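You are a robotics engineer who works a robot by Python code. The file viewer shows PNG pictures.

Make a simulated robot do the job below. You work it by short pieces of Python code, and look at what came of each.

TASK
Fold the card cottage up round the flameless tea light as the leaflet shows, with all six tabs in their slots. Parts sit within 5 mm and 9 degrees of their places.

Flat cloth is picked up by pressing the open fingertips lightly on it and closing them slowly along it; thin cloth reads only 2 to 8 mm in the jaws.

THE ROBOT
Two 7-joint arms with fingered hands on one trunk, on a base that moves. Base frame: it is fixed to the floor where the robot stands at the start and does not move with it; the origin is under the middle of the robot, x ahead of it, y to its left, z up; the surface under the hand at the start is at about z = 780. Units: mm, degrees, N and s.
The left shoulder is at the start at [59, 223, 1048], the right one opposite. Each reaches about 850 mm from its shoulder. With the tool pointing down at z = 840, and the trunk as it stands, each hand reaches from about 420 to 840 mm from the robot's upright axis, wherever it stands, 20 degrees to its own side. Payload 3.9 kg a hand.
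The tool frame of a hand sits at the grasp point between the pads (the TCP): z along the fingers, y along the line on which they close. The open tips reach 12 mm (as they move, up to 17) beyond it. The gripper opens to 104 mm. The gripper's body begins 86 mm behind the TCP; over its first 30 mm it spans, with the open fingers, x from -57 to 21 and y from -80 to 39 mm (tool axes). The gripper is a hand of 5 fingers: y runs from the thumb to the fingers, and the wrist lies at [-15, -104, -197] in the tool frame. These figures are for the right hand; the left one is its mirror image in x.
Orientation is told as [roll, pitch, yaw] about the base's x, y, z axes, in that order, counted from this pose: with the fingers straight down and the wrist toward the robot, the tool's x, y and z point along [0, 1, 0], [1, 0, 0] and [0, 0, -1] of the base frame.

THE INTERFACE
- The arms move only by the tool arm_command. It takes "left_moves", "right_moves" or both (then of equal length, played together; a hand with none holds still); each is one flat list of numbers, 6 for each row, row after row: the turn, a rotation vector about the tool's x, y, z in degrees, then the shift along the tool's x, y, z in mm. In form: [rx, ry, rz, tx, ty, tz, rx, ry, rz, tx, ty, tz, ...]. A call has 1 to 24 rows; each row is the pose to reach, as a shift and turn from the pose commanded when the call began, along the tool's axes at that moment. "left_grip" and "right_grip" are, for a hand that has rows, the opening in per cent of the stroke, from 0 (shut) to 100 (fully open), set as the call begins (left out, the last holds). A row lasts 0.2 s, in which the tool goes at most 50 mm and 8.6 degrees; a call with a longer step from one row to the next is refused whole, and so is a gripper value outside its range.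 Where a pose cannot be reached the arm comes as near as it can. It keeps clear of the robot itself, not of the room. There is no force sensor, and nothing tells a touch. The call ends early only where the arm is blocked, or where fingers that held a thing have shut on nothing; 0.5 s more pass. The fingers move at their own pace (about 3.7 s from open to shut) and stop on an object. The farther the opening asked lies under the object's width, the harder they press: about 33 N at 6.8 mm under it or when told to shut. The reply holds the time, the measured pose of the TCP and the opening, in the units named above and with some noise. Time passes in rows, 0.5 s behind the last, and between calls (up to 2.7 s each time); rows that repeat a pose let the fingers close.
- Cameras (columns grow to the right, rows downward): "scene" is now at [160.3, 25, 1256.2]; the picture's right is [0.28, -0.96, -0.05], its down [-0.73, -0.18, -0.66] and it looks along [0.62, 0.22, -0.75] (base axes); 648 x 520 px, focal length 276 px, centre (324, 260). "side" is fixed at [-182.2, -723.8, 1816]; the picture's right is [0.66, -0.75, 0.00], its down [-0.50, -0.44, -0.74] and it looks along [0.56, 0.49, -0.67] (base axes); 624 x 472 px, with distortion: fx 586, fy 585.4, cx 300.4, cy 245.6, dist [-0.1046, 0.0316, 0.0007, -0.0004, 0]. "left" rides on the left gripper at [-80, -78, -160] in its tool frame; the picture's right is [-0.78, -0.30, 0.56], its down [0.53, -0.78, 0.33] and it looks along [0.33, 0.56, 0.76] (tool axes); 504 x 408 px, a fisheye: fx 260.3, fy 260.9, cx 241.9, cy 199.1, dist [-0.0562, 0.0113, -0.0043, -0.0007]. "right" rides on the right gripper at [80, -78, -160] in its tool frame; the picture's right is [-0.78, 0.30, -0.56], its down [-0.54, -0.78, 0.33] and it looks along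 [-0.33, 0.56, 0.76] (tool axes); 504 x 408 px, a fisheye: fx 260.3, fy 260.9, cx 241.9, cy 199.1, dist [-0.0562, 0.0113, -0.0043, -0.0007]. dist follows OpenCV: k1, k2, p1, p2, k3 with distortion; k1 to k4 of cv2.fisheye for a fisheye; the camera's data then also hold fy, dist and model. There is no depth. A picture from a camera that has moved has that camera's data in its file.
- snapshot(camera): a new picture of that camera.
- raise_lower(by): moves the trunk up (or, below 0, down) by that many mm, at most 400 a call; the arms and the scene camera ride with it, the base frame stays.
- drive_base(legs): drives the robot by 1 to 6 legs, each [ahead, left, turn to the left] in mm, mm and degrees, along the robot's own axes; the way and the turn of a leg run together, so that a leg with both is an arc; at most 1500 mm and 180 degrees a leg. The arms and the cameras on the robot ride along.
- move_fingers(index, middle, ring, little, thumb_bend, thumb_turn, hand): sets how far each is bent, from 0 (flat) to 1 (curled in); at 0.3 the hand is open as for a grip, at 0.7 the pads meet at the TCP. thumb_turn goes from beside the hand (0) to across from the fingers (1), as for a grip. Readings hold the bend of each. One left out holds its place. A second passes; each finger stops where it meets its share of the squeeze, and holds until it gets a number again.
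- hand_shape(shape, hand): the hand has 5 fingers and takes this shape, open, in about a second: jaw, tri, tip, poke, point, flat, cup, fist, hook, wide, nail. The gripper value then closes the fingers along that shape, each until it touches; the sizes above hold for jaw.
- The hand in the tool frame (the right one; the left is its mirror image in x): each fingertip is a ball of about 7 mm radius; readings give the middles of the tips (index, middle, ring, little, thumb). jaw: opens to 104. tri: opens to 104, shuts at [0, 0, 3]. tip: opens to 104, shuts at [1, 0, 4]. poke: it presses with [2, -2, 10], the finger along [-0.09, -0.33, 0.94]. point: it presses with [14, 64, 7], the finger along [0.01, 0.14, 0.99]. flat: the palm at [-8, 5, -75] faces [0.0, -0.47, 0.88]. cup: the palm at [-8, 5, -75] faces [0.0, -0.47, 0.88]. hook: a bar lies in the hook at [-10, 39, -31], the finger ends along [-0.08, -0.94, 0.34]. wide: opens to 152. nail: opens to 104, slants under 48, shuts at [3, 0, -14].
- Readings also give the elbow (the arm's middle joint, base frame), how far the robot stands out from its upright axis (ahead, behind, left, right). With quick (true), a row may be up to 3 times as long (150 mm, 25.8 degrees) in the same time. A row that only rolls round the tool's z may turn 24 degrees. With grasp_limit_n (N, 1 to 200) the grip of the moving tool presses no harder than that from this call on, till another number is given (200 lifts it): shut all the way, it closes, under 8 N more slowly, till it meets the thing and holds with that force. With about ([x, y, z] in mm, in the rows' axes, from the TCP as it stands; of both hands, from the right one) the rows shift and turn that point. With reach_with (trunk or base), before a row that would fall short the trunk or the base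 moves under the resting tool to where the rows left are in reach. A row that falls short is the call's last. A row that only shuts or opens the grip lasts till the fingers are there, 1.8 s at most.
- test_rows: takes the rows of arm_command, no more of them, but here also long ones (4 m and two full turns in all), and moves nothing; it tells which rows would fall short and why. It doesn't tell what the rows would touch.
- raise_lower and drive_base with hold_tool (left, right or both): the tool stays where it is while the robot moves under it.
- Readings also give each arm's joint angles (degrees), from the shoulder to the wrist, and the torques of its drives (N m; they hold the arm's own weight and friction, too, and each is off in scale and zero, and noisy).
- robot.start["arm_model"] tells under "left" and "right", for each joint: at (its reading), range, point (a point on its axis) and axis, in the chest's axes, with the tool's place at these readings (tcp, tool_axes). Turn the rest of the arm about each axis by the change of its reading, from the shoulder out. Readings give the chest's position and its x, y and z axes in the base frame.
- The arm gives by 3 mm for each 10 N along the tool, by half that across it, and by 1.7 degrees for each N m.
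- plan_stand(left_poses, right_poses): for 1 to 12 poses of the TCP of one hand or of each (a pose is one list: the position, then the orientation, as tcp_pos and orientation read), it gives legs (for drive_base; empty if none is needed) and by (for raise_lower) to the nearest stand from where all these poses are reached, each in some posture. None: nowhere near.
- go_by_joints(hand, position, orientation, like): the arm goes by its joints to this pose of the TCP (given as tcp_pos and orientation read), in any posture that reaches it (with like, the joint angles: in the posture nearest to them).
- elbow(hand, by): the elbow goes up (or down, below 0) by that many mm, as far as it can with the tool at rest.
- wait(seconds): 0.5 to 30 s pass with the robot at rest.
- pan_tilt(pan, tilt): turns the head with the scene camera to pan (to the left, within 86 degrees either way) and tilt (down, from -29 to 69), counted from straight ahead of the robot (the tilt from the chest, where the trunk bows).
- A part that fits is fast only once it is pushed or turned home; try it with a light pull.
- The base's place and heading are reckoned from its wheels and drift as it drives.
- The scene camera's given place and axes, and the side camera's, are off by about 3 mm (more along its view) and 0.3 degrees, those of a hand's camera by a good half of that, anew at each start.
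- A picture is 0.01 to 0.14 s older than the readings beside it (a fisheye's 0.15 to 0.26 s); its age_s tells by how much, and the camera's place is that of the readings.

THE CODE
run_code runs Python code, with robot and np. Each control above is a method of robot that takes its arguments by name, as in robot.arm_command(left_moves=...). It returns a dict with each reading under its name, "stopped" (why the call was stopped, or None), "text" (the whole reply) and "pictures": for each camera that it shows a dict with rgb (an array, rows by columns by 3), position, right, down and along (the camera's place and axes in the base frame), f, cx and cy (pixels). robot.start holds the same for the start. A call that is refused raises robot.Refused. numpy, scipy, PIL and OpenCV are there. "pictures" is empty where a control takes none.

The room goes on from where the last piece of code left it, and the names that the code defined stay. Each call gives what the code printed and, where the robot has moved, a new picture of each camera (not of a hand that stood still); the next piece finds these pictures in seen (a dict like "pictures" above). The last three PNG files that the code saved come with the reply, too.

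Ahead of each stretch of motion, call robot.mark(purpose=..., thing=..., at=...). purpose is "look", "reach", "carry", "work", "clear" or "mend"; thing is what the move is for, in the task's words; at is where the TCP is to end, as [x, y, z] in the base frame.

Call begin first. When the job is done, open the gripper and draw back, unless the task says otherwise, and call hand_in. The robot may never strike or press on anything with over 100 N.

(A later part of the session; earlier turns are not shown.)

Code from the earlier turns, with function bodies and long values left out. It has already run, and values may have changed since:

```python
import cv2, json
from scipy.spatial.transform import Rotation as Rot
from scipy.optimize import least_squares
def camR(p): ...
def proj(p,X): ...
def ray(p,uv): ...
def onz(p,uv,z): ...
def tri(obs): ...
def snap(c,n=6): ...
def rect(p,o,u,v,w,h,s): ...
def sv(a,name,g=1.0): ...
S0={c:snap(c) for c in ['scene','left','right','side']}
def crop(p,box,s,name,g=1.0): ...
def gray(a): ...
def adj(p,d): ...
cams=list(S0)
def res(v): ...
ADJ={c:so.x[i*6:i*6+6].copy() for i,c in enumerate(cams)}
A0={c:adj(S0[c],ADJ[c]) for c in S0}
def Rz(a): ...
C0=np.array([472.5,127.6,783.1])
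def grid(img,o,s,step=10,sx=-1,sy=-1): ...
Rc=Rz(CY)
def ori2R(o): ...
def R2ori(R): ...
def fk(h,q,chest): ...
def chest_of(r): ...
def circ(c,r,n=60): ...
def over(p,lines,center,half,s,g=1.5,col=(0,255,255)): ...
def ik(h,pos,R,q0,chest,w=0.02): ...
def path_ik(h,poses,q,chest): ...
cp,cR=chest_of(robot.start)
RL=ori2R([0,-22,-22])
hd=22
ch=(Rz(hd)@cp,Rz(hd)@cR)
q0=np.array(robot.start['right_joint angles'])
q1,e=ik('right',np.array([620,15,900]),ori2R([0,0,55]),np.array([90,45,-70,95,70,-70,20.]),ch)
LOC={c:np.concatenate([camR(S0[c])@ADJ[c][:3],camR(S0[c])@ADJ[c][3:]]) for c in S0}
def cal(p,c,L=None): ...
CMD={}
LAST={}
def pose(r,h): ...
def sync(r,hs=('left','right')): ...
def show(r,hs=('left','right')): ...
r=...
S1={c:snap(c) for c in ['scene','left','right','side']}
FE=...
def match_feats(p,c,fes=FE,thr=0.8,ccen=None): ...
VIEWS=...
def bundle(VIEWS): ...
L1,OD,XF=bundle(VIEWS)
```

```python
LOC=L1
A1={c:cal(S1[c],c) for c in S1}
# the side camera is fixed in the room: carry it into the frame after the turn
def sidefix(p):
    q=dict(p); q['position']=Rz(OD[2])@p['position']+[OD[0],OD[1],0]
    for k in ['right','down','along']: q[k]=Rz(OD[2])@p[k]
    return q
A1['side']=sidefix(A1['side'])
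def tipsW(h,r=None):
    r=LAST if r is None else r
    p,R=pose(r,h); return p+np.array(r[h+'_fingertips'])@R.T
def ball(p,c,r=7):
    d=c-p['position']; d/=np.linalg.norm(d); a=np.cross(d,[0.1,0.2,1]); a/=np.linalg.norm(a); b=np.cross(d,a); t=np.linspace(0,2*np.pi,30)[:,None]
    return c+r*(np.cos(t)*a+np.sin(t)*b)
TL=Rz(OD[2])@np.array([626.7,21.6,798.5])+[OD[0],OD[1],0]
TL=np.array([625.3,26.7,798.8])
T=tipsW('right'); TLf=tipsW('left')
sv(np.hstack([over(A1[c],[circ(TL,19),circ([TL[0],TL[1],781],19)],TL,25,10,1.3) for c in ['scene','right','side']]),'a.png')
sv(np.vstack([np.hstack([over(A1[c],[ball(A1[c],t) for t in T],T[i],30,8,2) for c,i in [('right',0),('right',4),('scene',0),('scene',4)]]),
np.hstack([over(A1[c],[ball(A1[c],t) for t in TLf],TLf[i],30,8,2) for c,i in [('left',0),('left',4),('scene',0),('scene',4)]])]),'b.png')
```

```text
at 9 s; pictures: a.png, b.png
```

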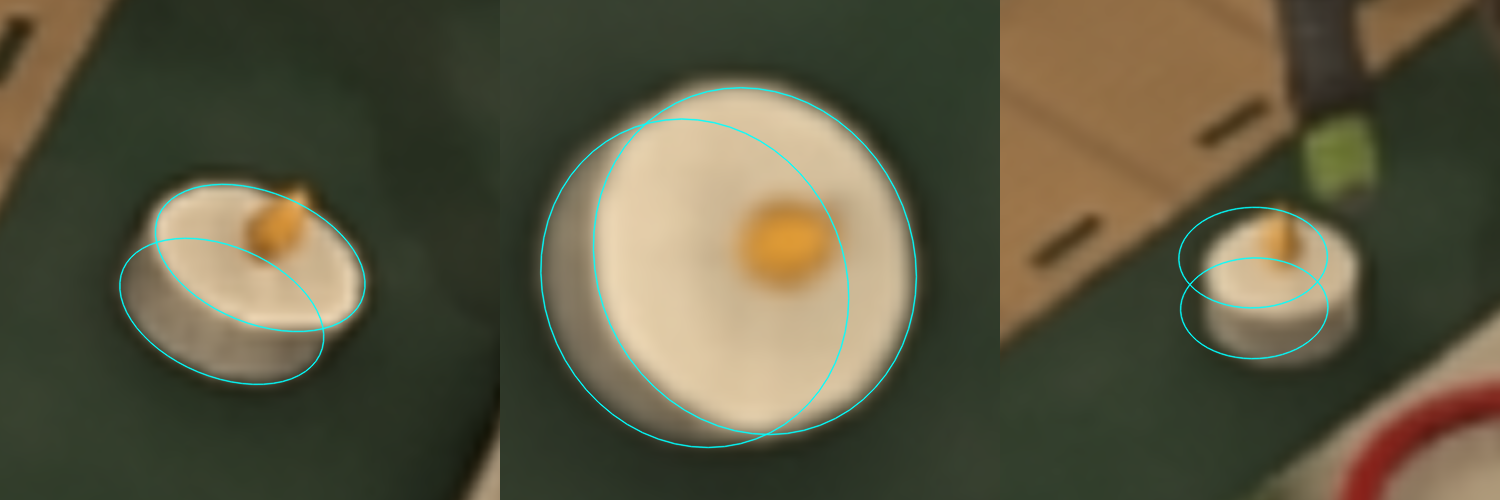

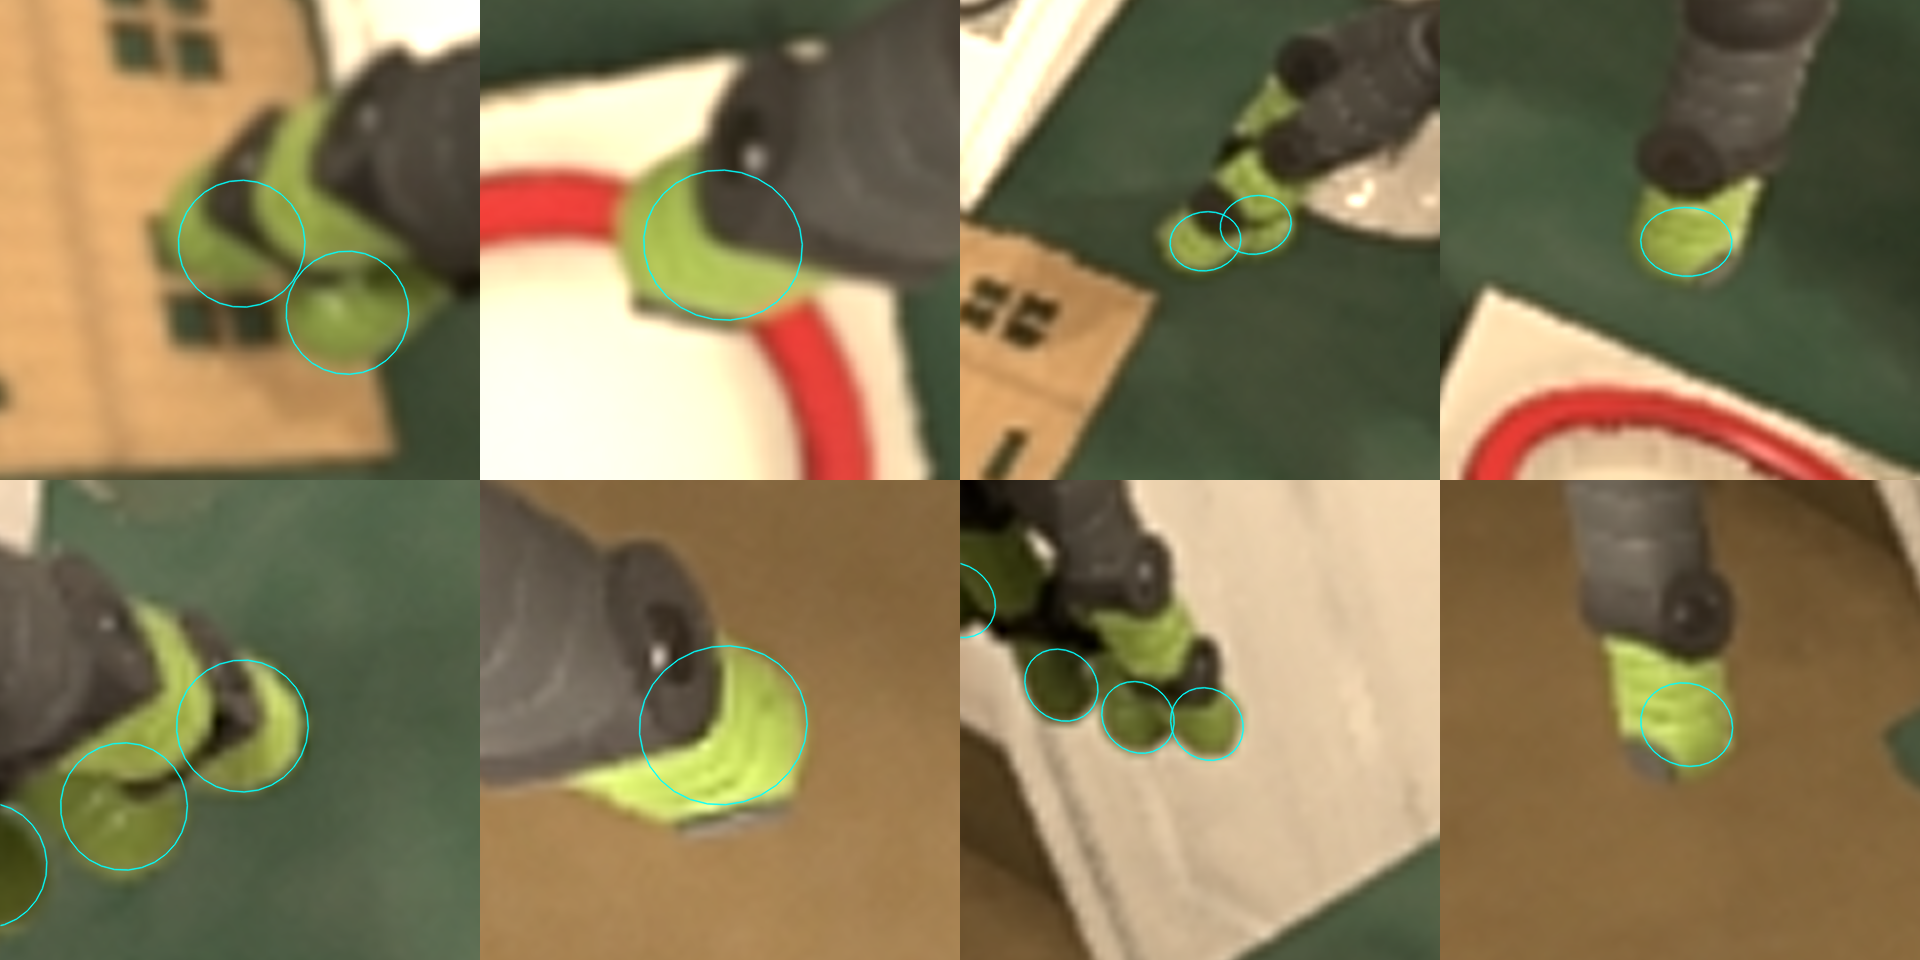

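```python
from scipy.interpolate import PchipInterpolator, CubicSpline
def sidefix(p):
    q=dict(p); Ri=Rz(-OD[2]); q['position']=Ri@(p['position']-[OD[0],OD[1],0])
    for k in ['right','down','along']: q[k]=Ri@p[k]
    return q
def look(cs=('scene','left','right','side'),n=5):
    global RAW
    RAW={c:snap(c,n) for c in cs}
    return {c:(sidefix(cal(p,c)) if c=='side' else cal(p,c)) for c,p in RAW.items()}
def asR(o): 
    o=np.array(o,float); return o if o.shape==(3,3) else ori2R(o)
def spline(h,wps,v=35,w=7,n=None,ease=True):
    P=[CMD[h][0]]+[np.array(p,float) for p,_ in wps]; Rs=[CMD[h][1]]+[asR(o) for _,o in wps]
    T=[0]
    for i in range(1,len(P)):
        T.append(T[-1]+max(np.linalg.norm(P[i]-P[i-1])/v,np.degrees(Rot.from_matrix(Rs[i]@Rs[i-1].T).magnitude())/w,1e-3))
    Rm=Rs[len(Rs)//2]
    fp=PchipInterpolator(T,P); fr=PchipInterpolator(T,[Rot.from_matrix(R@Rm.T).as_rotvec() for R in Rs])
    N=n or max(2,int(np.ceil(T[-1]))+1)
    while True:
        u=np.linspace(0,1,N+1); s=u-(0.5*np.sin(2*np.pi*u)/(2*np.pi) if ease else 0)
        out=[(fp(t),Rot.from_rotvec(fr(t)).as_matrix()@Rm) for t in s*T[-1]]
        if all(np.linalg.norm(b[0]-a[0])<48 and np.degrees(Rot.from_matrix(b[1]@a[1].T).magnitude())<8.3 for a,b in zip(out,out[1:])): return out[1:]
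        N+=1
def rows(h,ps):
    p0,Ra=CMD[h]; o=[]
    for p,R in ps: o+=list(np.degrees(Rot.from_matrix(Ra.T@R).as_rotvec()))+list(Ra.T@(p-p0))
    return [float(round(x,3)) for x in o]
def play(left=None,right=None,lg=None,rg=None,quiet=False,**kw):
    D={h:list(v) for h,v in (('left',left),('right',right)) if v is not None}
    N=max(len(v) for v in D.values())
    for h in D: D[h]+=[D[h][-1]]*(N-len(D[h]))
    k=int(np.ceil(N/24)); step=int(np.ceil(N/k))
    for i in range(0,N,step):
        a={h+'_moves':rows(h,D[h][i:i+step]) for h in D}
        if i==0:
            if lg is not None: a['left_grip']=lg
            if rg is not None: a['right_grip']=rg
        r=robot.arm_command(**a,**kw)
        for h in D: CMD[h]=D[h][i:i+step][-1]
        if r['stopped']: print(r['text'][:600]); break
    if quiet: LAST.update({k:v for k,v in r.items() if k!='pictures'})
    else: show(r,list(D))
    return r
def test(left=None,right=None):
    a={h+'_moves':rows(h,v[::int(np.ceil(len(v)/23))]+[v[-1]]) for h,v in (('left',left),('right',right)) if v is not None}
    print(robot.test_rows(**a)['text'])
CMD['right']=(np.array([622,18,890.]),ori2R([0,0,55]))
robot.mark(purpose='reach',thing='flameless tea light',at=[625,27,795])
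r=play(right=spline('right',[([624.3,26.3,835],[0,0,55]),([624.3,26.3,795.5],[0,0,55])],v=13),rg=55,grasp_limit_n=10)
V=look(('right','scene'))
VIEWS.append(('right',RAW['right'],1,match_feats(RAW['right'],'right')))
T=tipsW('right')
sv(np.hstack([over(V[c],[circ(TL,19),circ([TL[0],TL[1],781],19)]+[ball(V[c],t) for t in T],TL,hh,400/hh,1.5) for c,hh in [('scene',40),('right',80)]]),'a.png')
```

```text
t 11.5 stopped None
right [623.8, 25.6, 797.3] [-0.1, 0.1, 55.1] open 56.5 q [77.6, 51.5, -68.3, 95.8, 70.7, -58.7, 10.0] 
   tips [[9.0, 36.0, 3.5], [-8.9, 35.3, 4.1], [-25.5, -7.1, -54.8], [-37.4, -8.0, -62.3], [-0.3, -36.2, 2.8]] bend [0.48, 0.48, 0.95, 0.96, 0.48, 1.0] 
   tau [13.53, 3.01, 5.75, 2.47, -0.18, 0.68, 0.15] cmd [624.3  26.3 795.5]
at 12 s; pictures: scene, right, side, a.png
```

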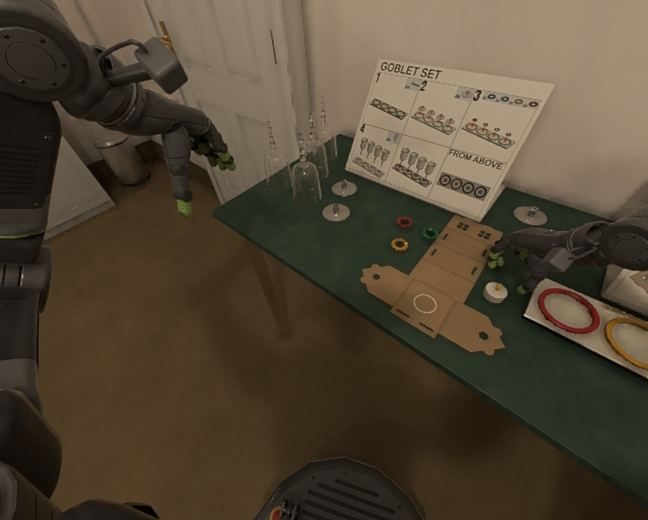

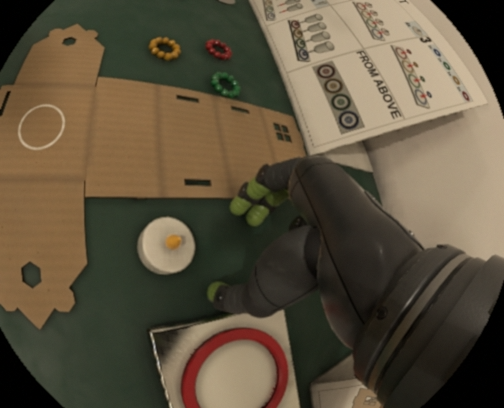

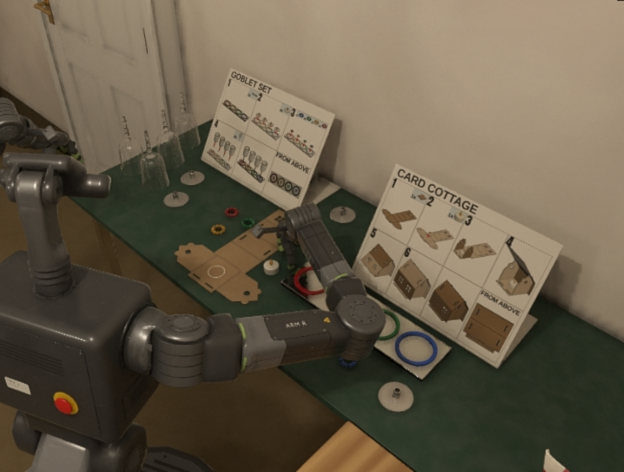

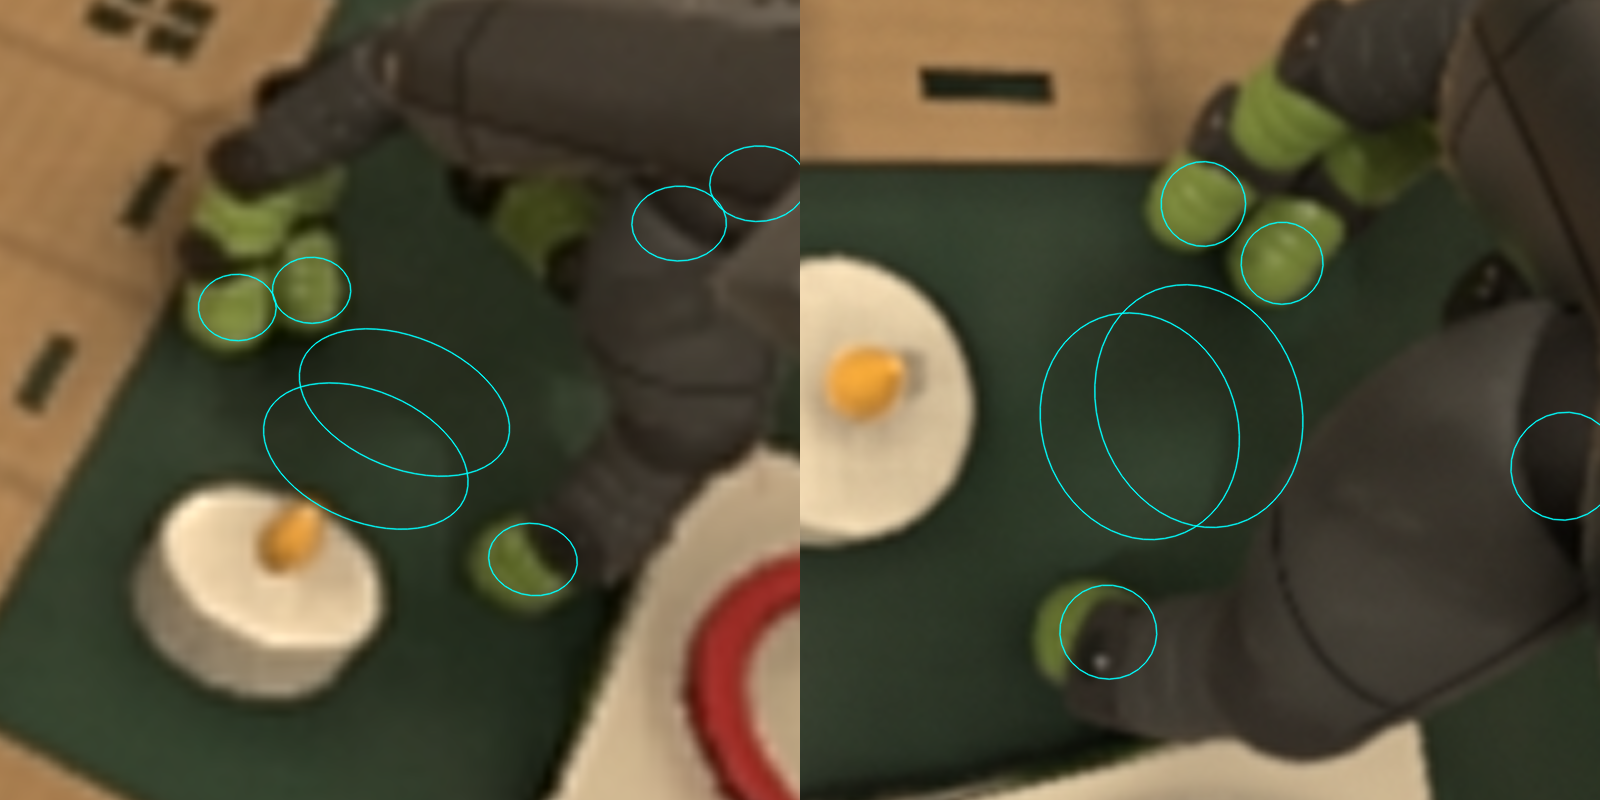

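```python
def find_light(V,guess,cs=('right','scene')):
    # fit the top rim by edge strength
    best=np.array(guess,float)
    def score(c0):
        s=0
        for c in cs:
            p=V[c]; g=p['rgb'].astype(np.float32)[...,2]
            a=proj(p,circ(c0,17.8)).astype(np.float32); b=proj(p,circ(c0,20.4)).astype(np.float32)
            s+=(cv2.remap(g,a[:,:1],a[:,1:],1)-cv2.remap(g,b[:,:1],b[:,1:],1)).mean()*(1 if c!='scene' else .5)
        return s
    for st,n in [(1.5,8),(0.25,6)]:
        best=max((best+[i*st,j*st,0] for i in range(-n,n+1) for j in range(-n,n+1)),key=score)
    return best
V=look(('right','scene'))
g=onz(V['right'],(169,244),798.8); TL=find_light(V,g); print(g,TL)
print(VIEWS[-1][3].keys(), [onz(V['right'],uv,784.3).round(1) for uv in VIEWS[-1][3].values()])
sv(np.hstack([over(V[c],[circ(TL,19),circ([TL[0],TL[1],781],19)],TL,hh,300/hh,1.5) for c,hh in [('scene',30),('right',60)]]),'a.png')
```

```text
[568.6480508   33.59429554 798.8       ] [568.1480508   33.84429554 798.8       ]
dict_keys(['ring', 'holeL', 'holeR', 's1L', 's1R', 's2L', 'wL']) [array([470.8, 130.9, 784.3]), array([472.4, 241.4, 784.3]), array([469.3,  20.5, 784.3]), array([607.2, 174.1, 784.3]), array([605.9,  84.2, 784.3]), array([670.6, 173.3, 784.3]), array([728.3, 153.2, 784.3])]
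at 12 s; pictures: a.png
```

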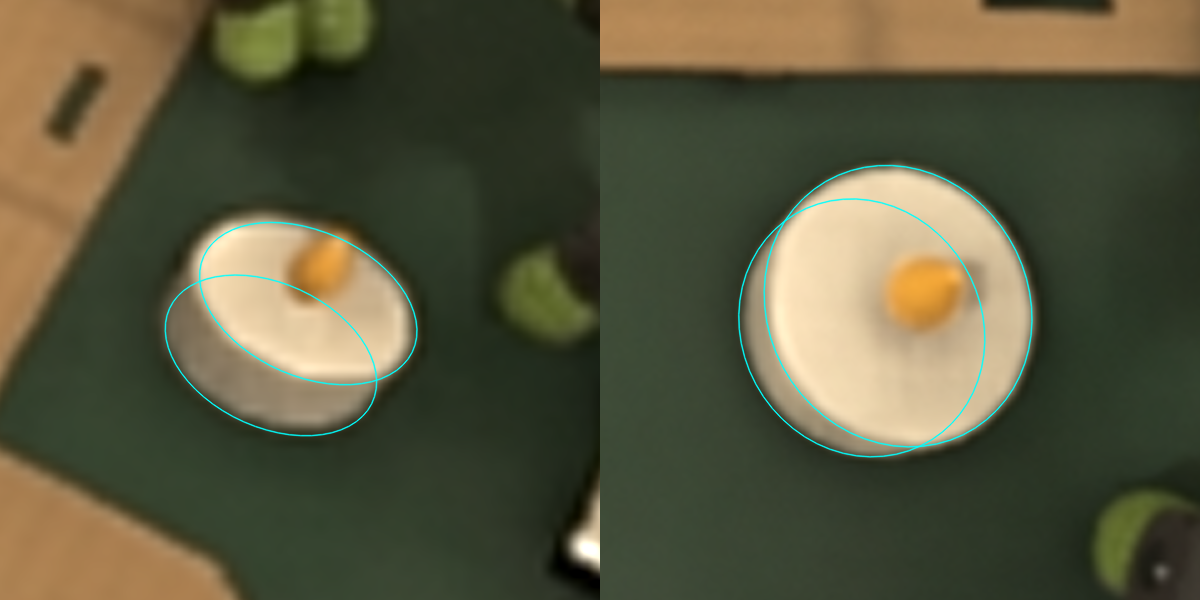

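```python
robot.mark(purpose='mend',thing='flameless tea light',at=[569,34,796])
r=play(right=spline('right',[([597,27,808],[0,0,57]),([569,34.6,796],[0,0,57])],v=14))
V=look(('right','scene'))
TL=find_light(V,TL,('right',)); p,R=pose(LAST,'right'); print(TL,R.T@(TL-p))
if np.linalg.norm((TL-p)[:2])<3.5:
    robot.mark(purpose='reach',thing='flameless tea light',at=[569,34,796])
    r=play(right=[CMD['right']],rg=0,grasp_limit_n=10)
    V=look(('right','scene'))
    TL=find_light(V,TL,('right',)); p,R=pose(LAST,'right'); print(TL,R.T@(TL-p))
T=tipsW('right')
sv(np.hstack([over(V[c],[circ(TL,19),circ([TL[0],TL[1],781],19)]+[ball(V[c],t) for t in T],TL,hh,400/hh,1.5) for c,hh in [('scene',40),('right',80)]]),'a.png')
```

```text
t 13.1 stopped None
right [568.4, 33.5, 794.9] [0.0, 0.2, 57.0] open 56.5 q [75.7, 54.0, -68.3, 107.6, 66.2, -60.5, 18.3] 
   tips [[9.0, 36.0, 3.5], [-8.9, 35.3, 4.1], [-25.5, -7.1, -54.8], [-37.4, -8.0, -62.3], [-0.3, -36.2, 2.8]] bend [0.48, 0.48, 0.95, 0.96, 0.48, 1.0] 
   tau [12.71, 3.35, 5.69, 1.88, -0.16, 0.64, 0.05] cmd [569.   34.6 796. ]
[565.6480508   35.59429554 798.8       ] [ 3.4486139   0.24398996 -3.90087545]
t 15.0 stopped None
right [568.7, 33.4, 795.0] [0.0, 0.3, 57.0] open 29.3 q [75.7, 53.9, -68.3, 107.5, 66.3, -60.5, 18.2] 
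   tips [[9.1, 20.5, 3.7], [-9.6, 20.9, 3.8], [-25.5, -6.8, -60.0], [-35.7, -8.2, -65.4], [1.0, -25.0, 3.0]] bend [0.6, 0.59, 0.98, 0.99, 0.58, 1.0] 
   tau [12.67, 4.39, 5.64, 2.21, -0.16, 0.68, 0.1] cmd [569.   34.6 796. ]
[568.8980508   33.34429554 798.8       ] [-0.1964382   0.041251   -3.80026808]
at 15 s; pictures: scene, right, side, a.png
```

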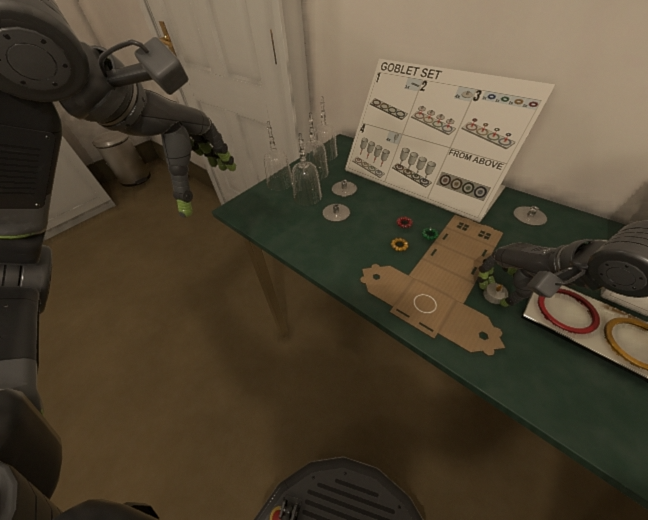

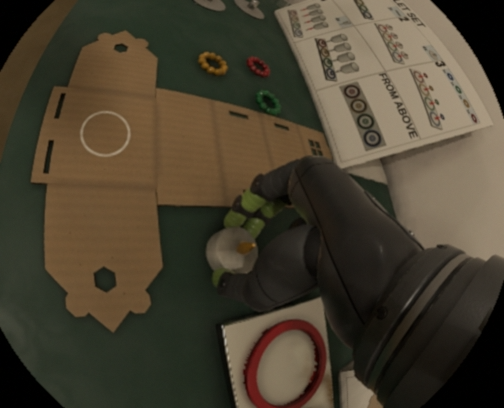

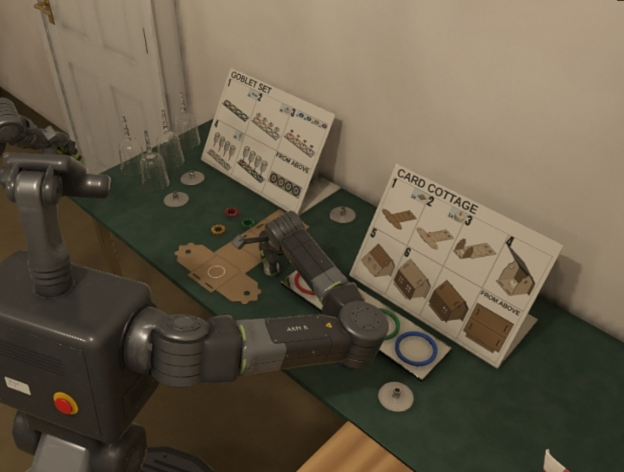

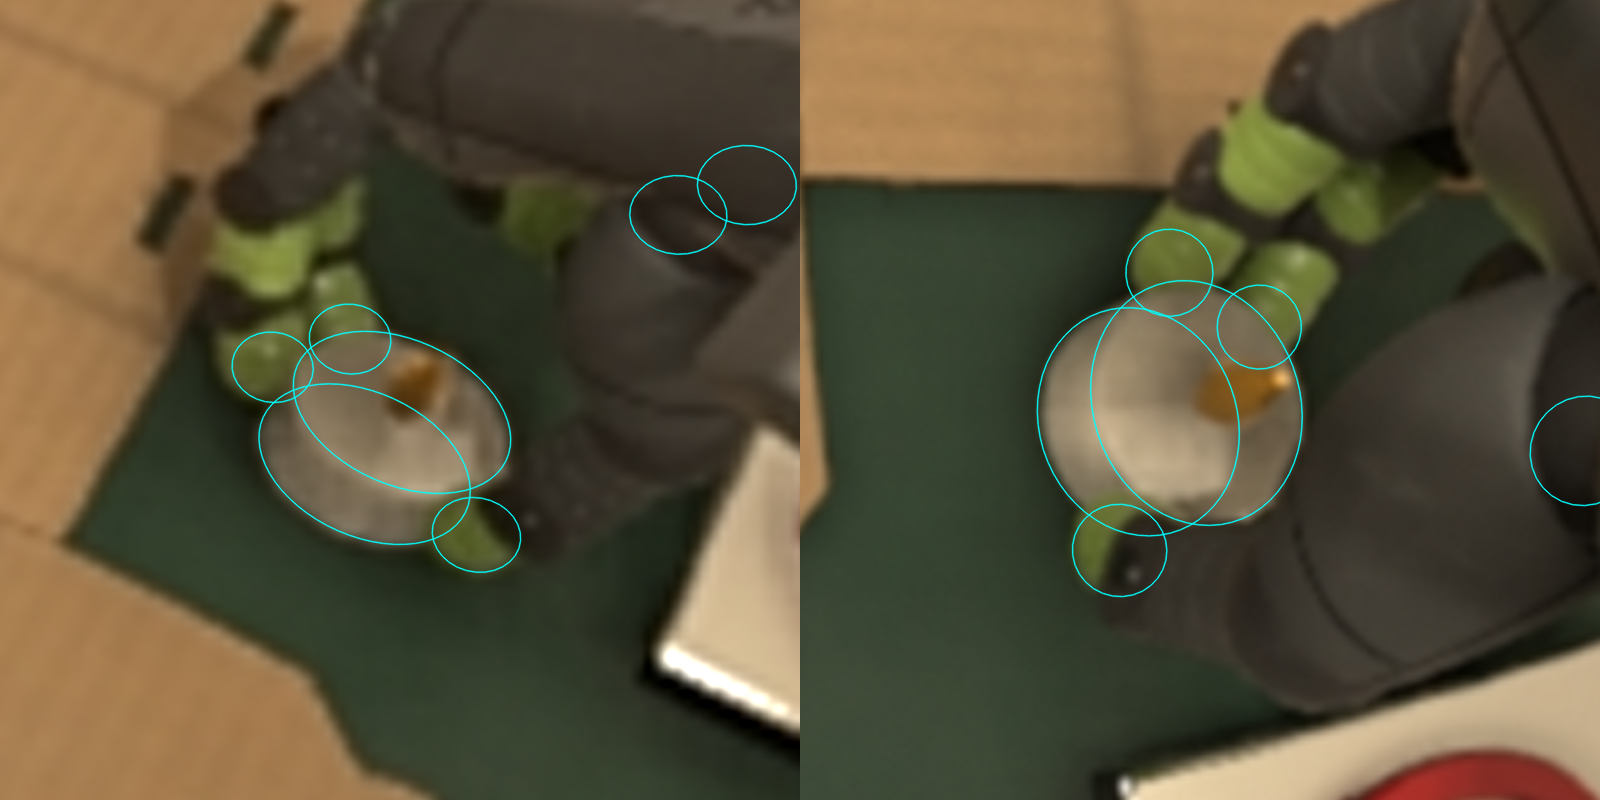

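```python
VIEWS.append(('right',RAW['right'],1,match_feats(RAW['right'],'right')))
CC=np.array([470.7,132.3,784.3]); CYAW=-0.72
def W(v): return CC+Rz(CYAW)@np.array(v,float)
robot.mark(purpose='carry',thing='flameless tea light',at=[471,132,799])
r=robot.hand_shape(shape='tri',hand='left'); sync(r,['left']); print(r['left_fingertips'])
RL=ori2R([0,-22,-22]); tl=np.mean(r['left_fingertips'][:2],0)
PLh=W([-42,-8,7])-RL@tl
lp=spline('left',[(PLh+[-25,110,110],[0,-14,-8]),(PLh+[-8,4,22],RL)],v=30,w=5)
rp=spline('right',[([560,42,825],[0,0,60]),(W([12,-12,42]),[0,0,84]),(W([0,0.6,21]),[0,0,89.3])],n=len(lp))
test(lp,rp)
r=play(lp,rp)
V=look()
mf=match_feats(RAW['right'],'right'); print({n:(onz(V['right'],uv,784.3)-XF[n]).round(1) for n,uv in mf.items()})
p,R=pose(LAST,'right'); TL=p+R@[-.3,0,-3.8]
sv(np.hstack([over(V[c],[circ(TL,19),circ(TL-[0,0,17.8],19),circ(CC,20.7)],TL,hh,300/hh,1.5) for c,hh in [('scene',30),('right',60),('left',50)]]),'a.png')
```

```text
[[-8.2, 59.0, 2.9], [9.0, 58.1, 4.6], [25.4, -7.0, -53.6], [36.8, -8.1, -57.4], [0.4, -59.9, 2.2]]
every row is in reach
left fingertips at the last pose, as now bent (base frame): [[416.0, 121.0, 814.0], [424.0, 136.0, 814.0], [353.0, 182.0, 842.0], [356.0, 194.0, 845.0], [318.0, 170.0, 771.0]]
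right fingertips at the last pose, as now bent (base frame): [[462.0, 153.0, 801.0], [480.0, 154.0, 801.0], [496.0, 128.0, 871.0], [508.0, 126.0, 875.0], [469.0, 108.0, 802.0]]
t 19.9 stopped None
left [366.9, 148.9, 794.3] [0.1, -22.1, -22.1] open 102.2 q [48.1, 37.5, -62.8, 137.2, 19.0, -64.0, 40.2] 
   tips [[-8.2, 59.0, 2.9], [9.0, 58.1, 4.6], [25.1, -6.7, -54.7], [36.2, -8.3, -61.9], [0.4, -59.9, 2.2]] bend [0.31, 0.3, 0.95, 0.96, 0.3, 0.97] 
   tau [9.25, 2.27, 5.04, 4.7, -0.55, 0.85, -0.01] cmd [368.8 149.3 794.8]
right [470.2, 133.3, 805.2] [0.3, -0.2, 89.3] open 29.2 q [78.8, 40.2, -71.2, 107.7, 78.2, -62.2, -3.2] 
   tips [[9.1, 20.5, 3.7], [-9.6, 20.9, 3.8], [-25.6, -4.0, -65.9], [-36.6, -6.6, -70.4], [1.0, -25.0, 3.0]] bend [0.6, 0.59, 1.0, 1.0, 0.58, 1.0] 
   tau [13.97, 2.45, 5.39, 2.6, 0.03, 0.75, 0.09] cmd [470.7 132.9 805.3]
{'slotR': array([-0.4, -2.5,  0. ]), 'holeL': array([-0.5, -1.3,  0. ]), 'holeR': array([ 0.1, -1.8, -0.2]), 's1R': array([ 0.4, -2.2, -0. ])}
at 20 s; pictures: scene, right, left, side, a.png
```

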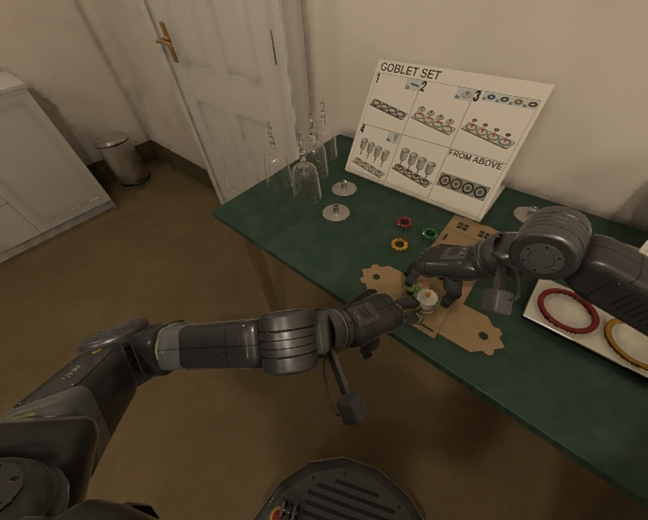

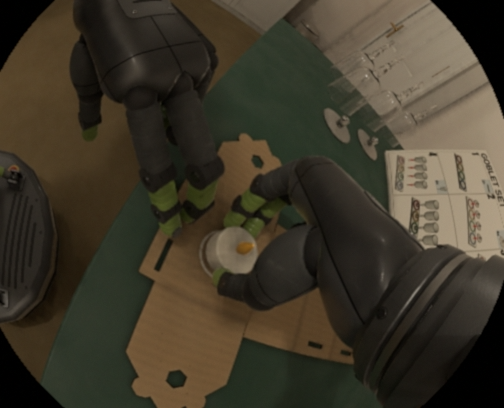

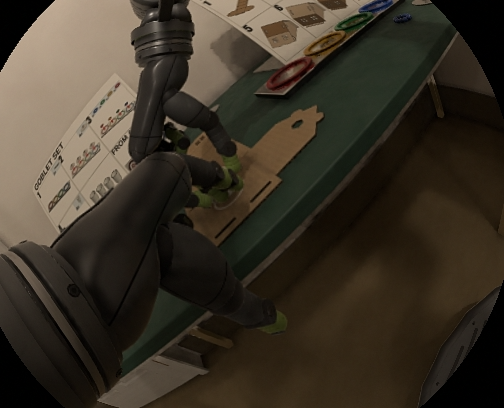

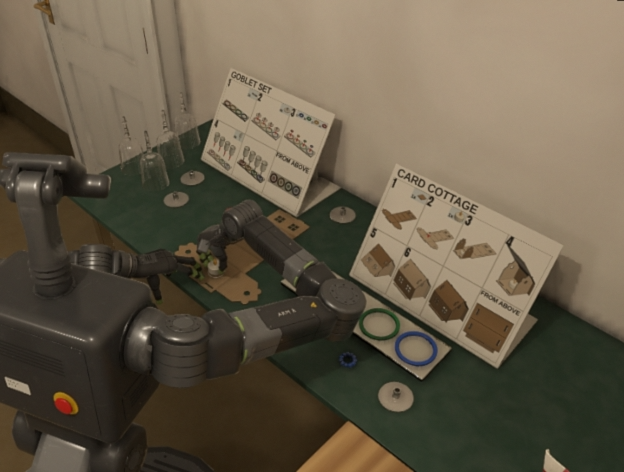

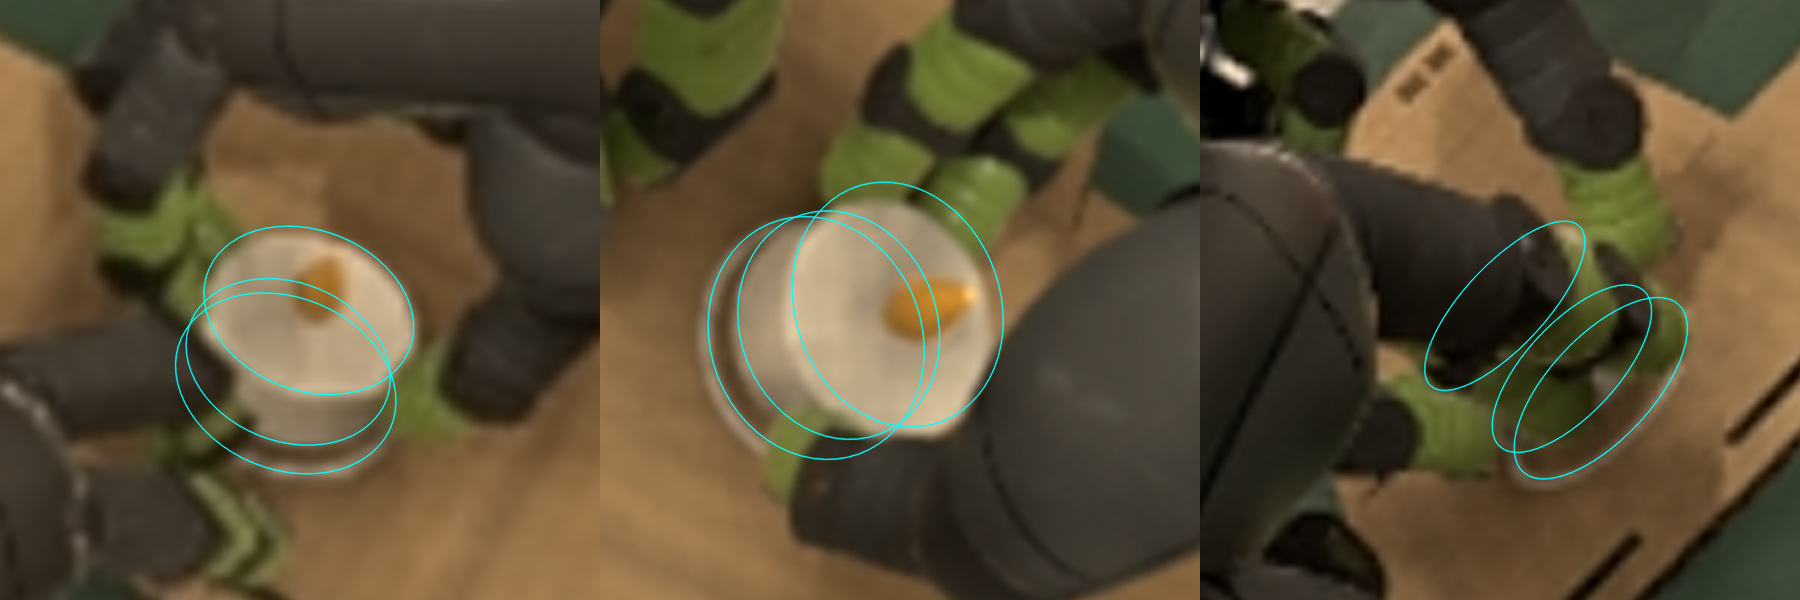

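```python
def force(h,r1,r0):
    q=np.array(r1[h+'_joint angles']); ch=chest_of(r1); p,_,_=fk(h,q,ch)
    J=np.array([(fk(h,q+np.eye(7)[i]*.1,ch)[0]-p)/np.radians(.1)/1000 for i in range(7)])
    dt=np.array(r1[h+'_joint torques'])-np.array(r0[h+'_joint torques']); w=np.array([1,1,1,1.3,4,4,4])
    return np.linalg.lstsq(J*w[:,None],dt*w,rcond=None)[0].round(1)
r0=dict(LAST)
robot.mark(purpose='carry',thing='flameless tea light',at=[471,133,798])
r=play(spline('left',[(PLh+[0,0,5],RL),(PLh+[0,0,-3.5],RL)],n=5),spline('right',[(W([0,0.6,13.5]),[0,0,89.3])],n=5))
print(force('left',r,r0),force('right',r,r0))
robot.mark(purpose='clear',thing='flameless tea light',at=[471,200,850])
r=play(right=[CMD['right']],rg=47,quiet=True)
r=play(right=spline('right',[(W([0,3,50]),[0,0,89.3]),(W([3,70,62]),[0,3,89.3])],v=22))
r=robot.hand_shape(shape='nail',hand='right'); show(r)
V=look()
T=tipsW('right')
sv(np.vstack([np.hstack([over(V[c],[ball(V[c],t) for t in T],T[i],hh,300/hh,2) for c,hh in [('right',30),('scene',20),('left',20)]]) for i in (0,4)]),'b.png')
sv(np.hstack([over(V[c],[],CC,hh,300/hh,1.5) for c,hh in [('scene',30),('right',50),('left',50)]]),'a.png')
```

```text
t 21.4 stopped None
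left [376.4, 145.5, 770.2] [0.2, -22.1, -22.1] open 102.2 q [46.3, 36.7, -64.9, 133.4, 15.6, -60.0, 40.2] 
   tips [[-8.2, 59.0, 2.9], [9.0, 58.1, 4.6], [25.1, -6.7, -54.7], [36.2, -8.3, -61.9], [0.4, -59.9, 2.2]] bend [0.31, 0.3, 0.95, 0.96, 0.3, 0.97] 
   tau [8.14, 1.93, 4.78, 4.72, -0.54, 0.89, -0.03] cmd [376.8 145.3 769.3]
right [471.1, 133.9, 798.0] [0.2, -0.2, 89.3] open 29.4 q [78.0, 40.1, -71.5, 107.2, 77.6, -61.5, -3.6] 
   tips [[9.1, 20.5, 3.7], [-9.6, 20.9, 3.8], [-25.6, -4.0, -65.9], [-36.6, -6.6, -70.4], [1.0, -25.0, 3.0]] bend [0.6, 0.59, 1.0, 1.0, 0.58, 1.0] 
   tau [12.47, 2.55, 4.73, 1.95, -0.03, 0.54, 0.1] cmd [470.7 132.9 797.8]
[ 0.4 -0.8 -0.9] [ 0.2  0.5 -3. ]
t 24.9 stopped None
right [473.2, 202.1, 846.2] [0.1, 2.8, 89.2] open 48.4 q [86.1, 26.1, -71.1, 95.8, 79.0, -69.5, -0.4] 
   tips [[9.6, 32.5, 3.4], [-8.9, 32.9, 3.4], [-24.7, -7.6, -54.1], [-35.8, -8.5, -62.2], [0.2, -32.6, 2.5]] bend [0.51, 0.51, 0.95, 0.96, 0.52, 1.0] 
   tau [15.72, 1.23, 6.06, 2.38, -0.11, 0.74, 0.2] cmd [474.6 202.3 846.3]
t 25.8 stopped None
left [376.7, 145.2, 771.2] [0.1, -22.1, -22.2] open 102.2 q [46.2, 36.9, -64.9, 133.4, 15.6, -59.7, 40.1] 
   tips [[-7.6, 59.1, 4.0], [9.0, 58.1, 4.6], [25.1, -6.7, -54.7], [36.2, -8.3, -61.9], [0.4, -59.9, 2.2]] bend [0.31, 0.3, 0.95, 0.96, 0.3, 0.97] 
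   tau [8.41, 2.68, 4.7, 4.14, -0.53, 0.55, -0.05] cmd [376.8 145.3 769.3]
right [473.3, 202.0, 846.0] [0.1, 2.8, 89.2] open 93.6 q [86.0, 26.2, -71.1, 95.9, 79.0, -69.5, -0.4] 
   tips [[-0.8, 54.0, 4.8], [-9.1, -3.4, -43.4], [-24.7, -7.6, -54.1], [-35.8, -8.5, -62.2], [-0.3, -58.8, 2.0]] bend [0.32, 0.91, 0.95, 0.96, 0.35, 0.98] 
   tau [16.2, 0.91, 5.23, 2.02, 0.07, 0.64, 0.12] cmd [474.6 202.3 846.3]
at 29 s; pictures: scene, right, left, side, b.png, a.png
```

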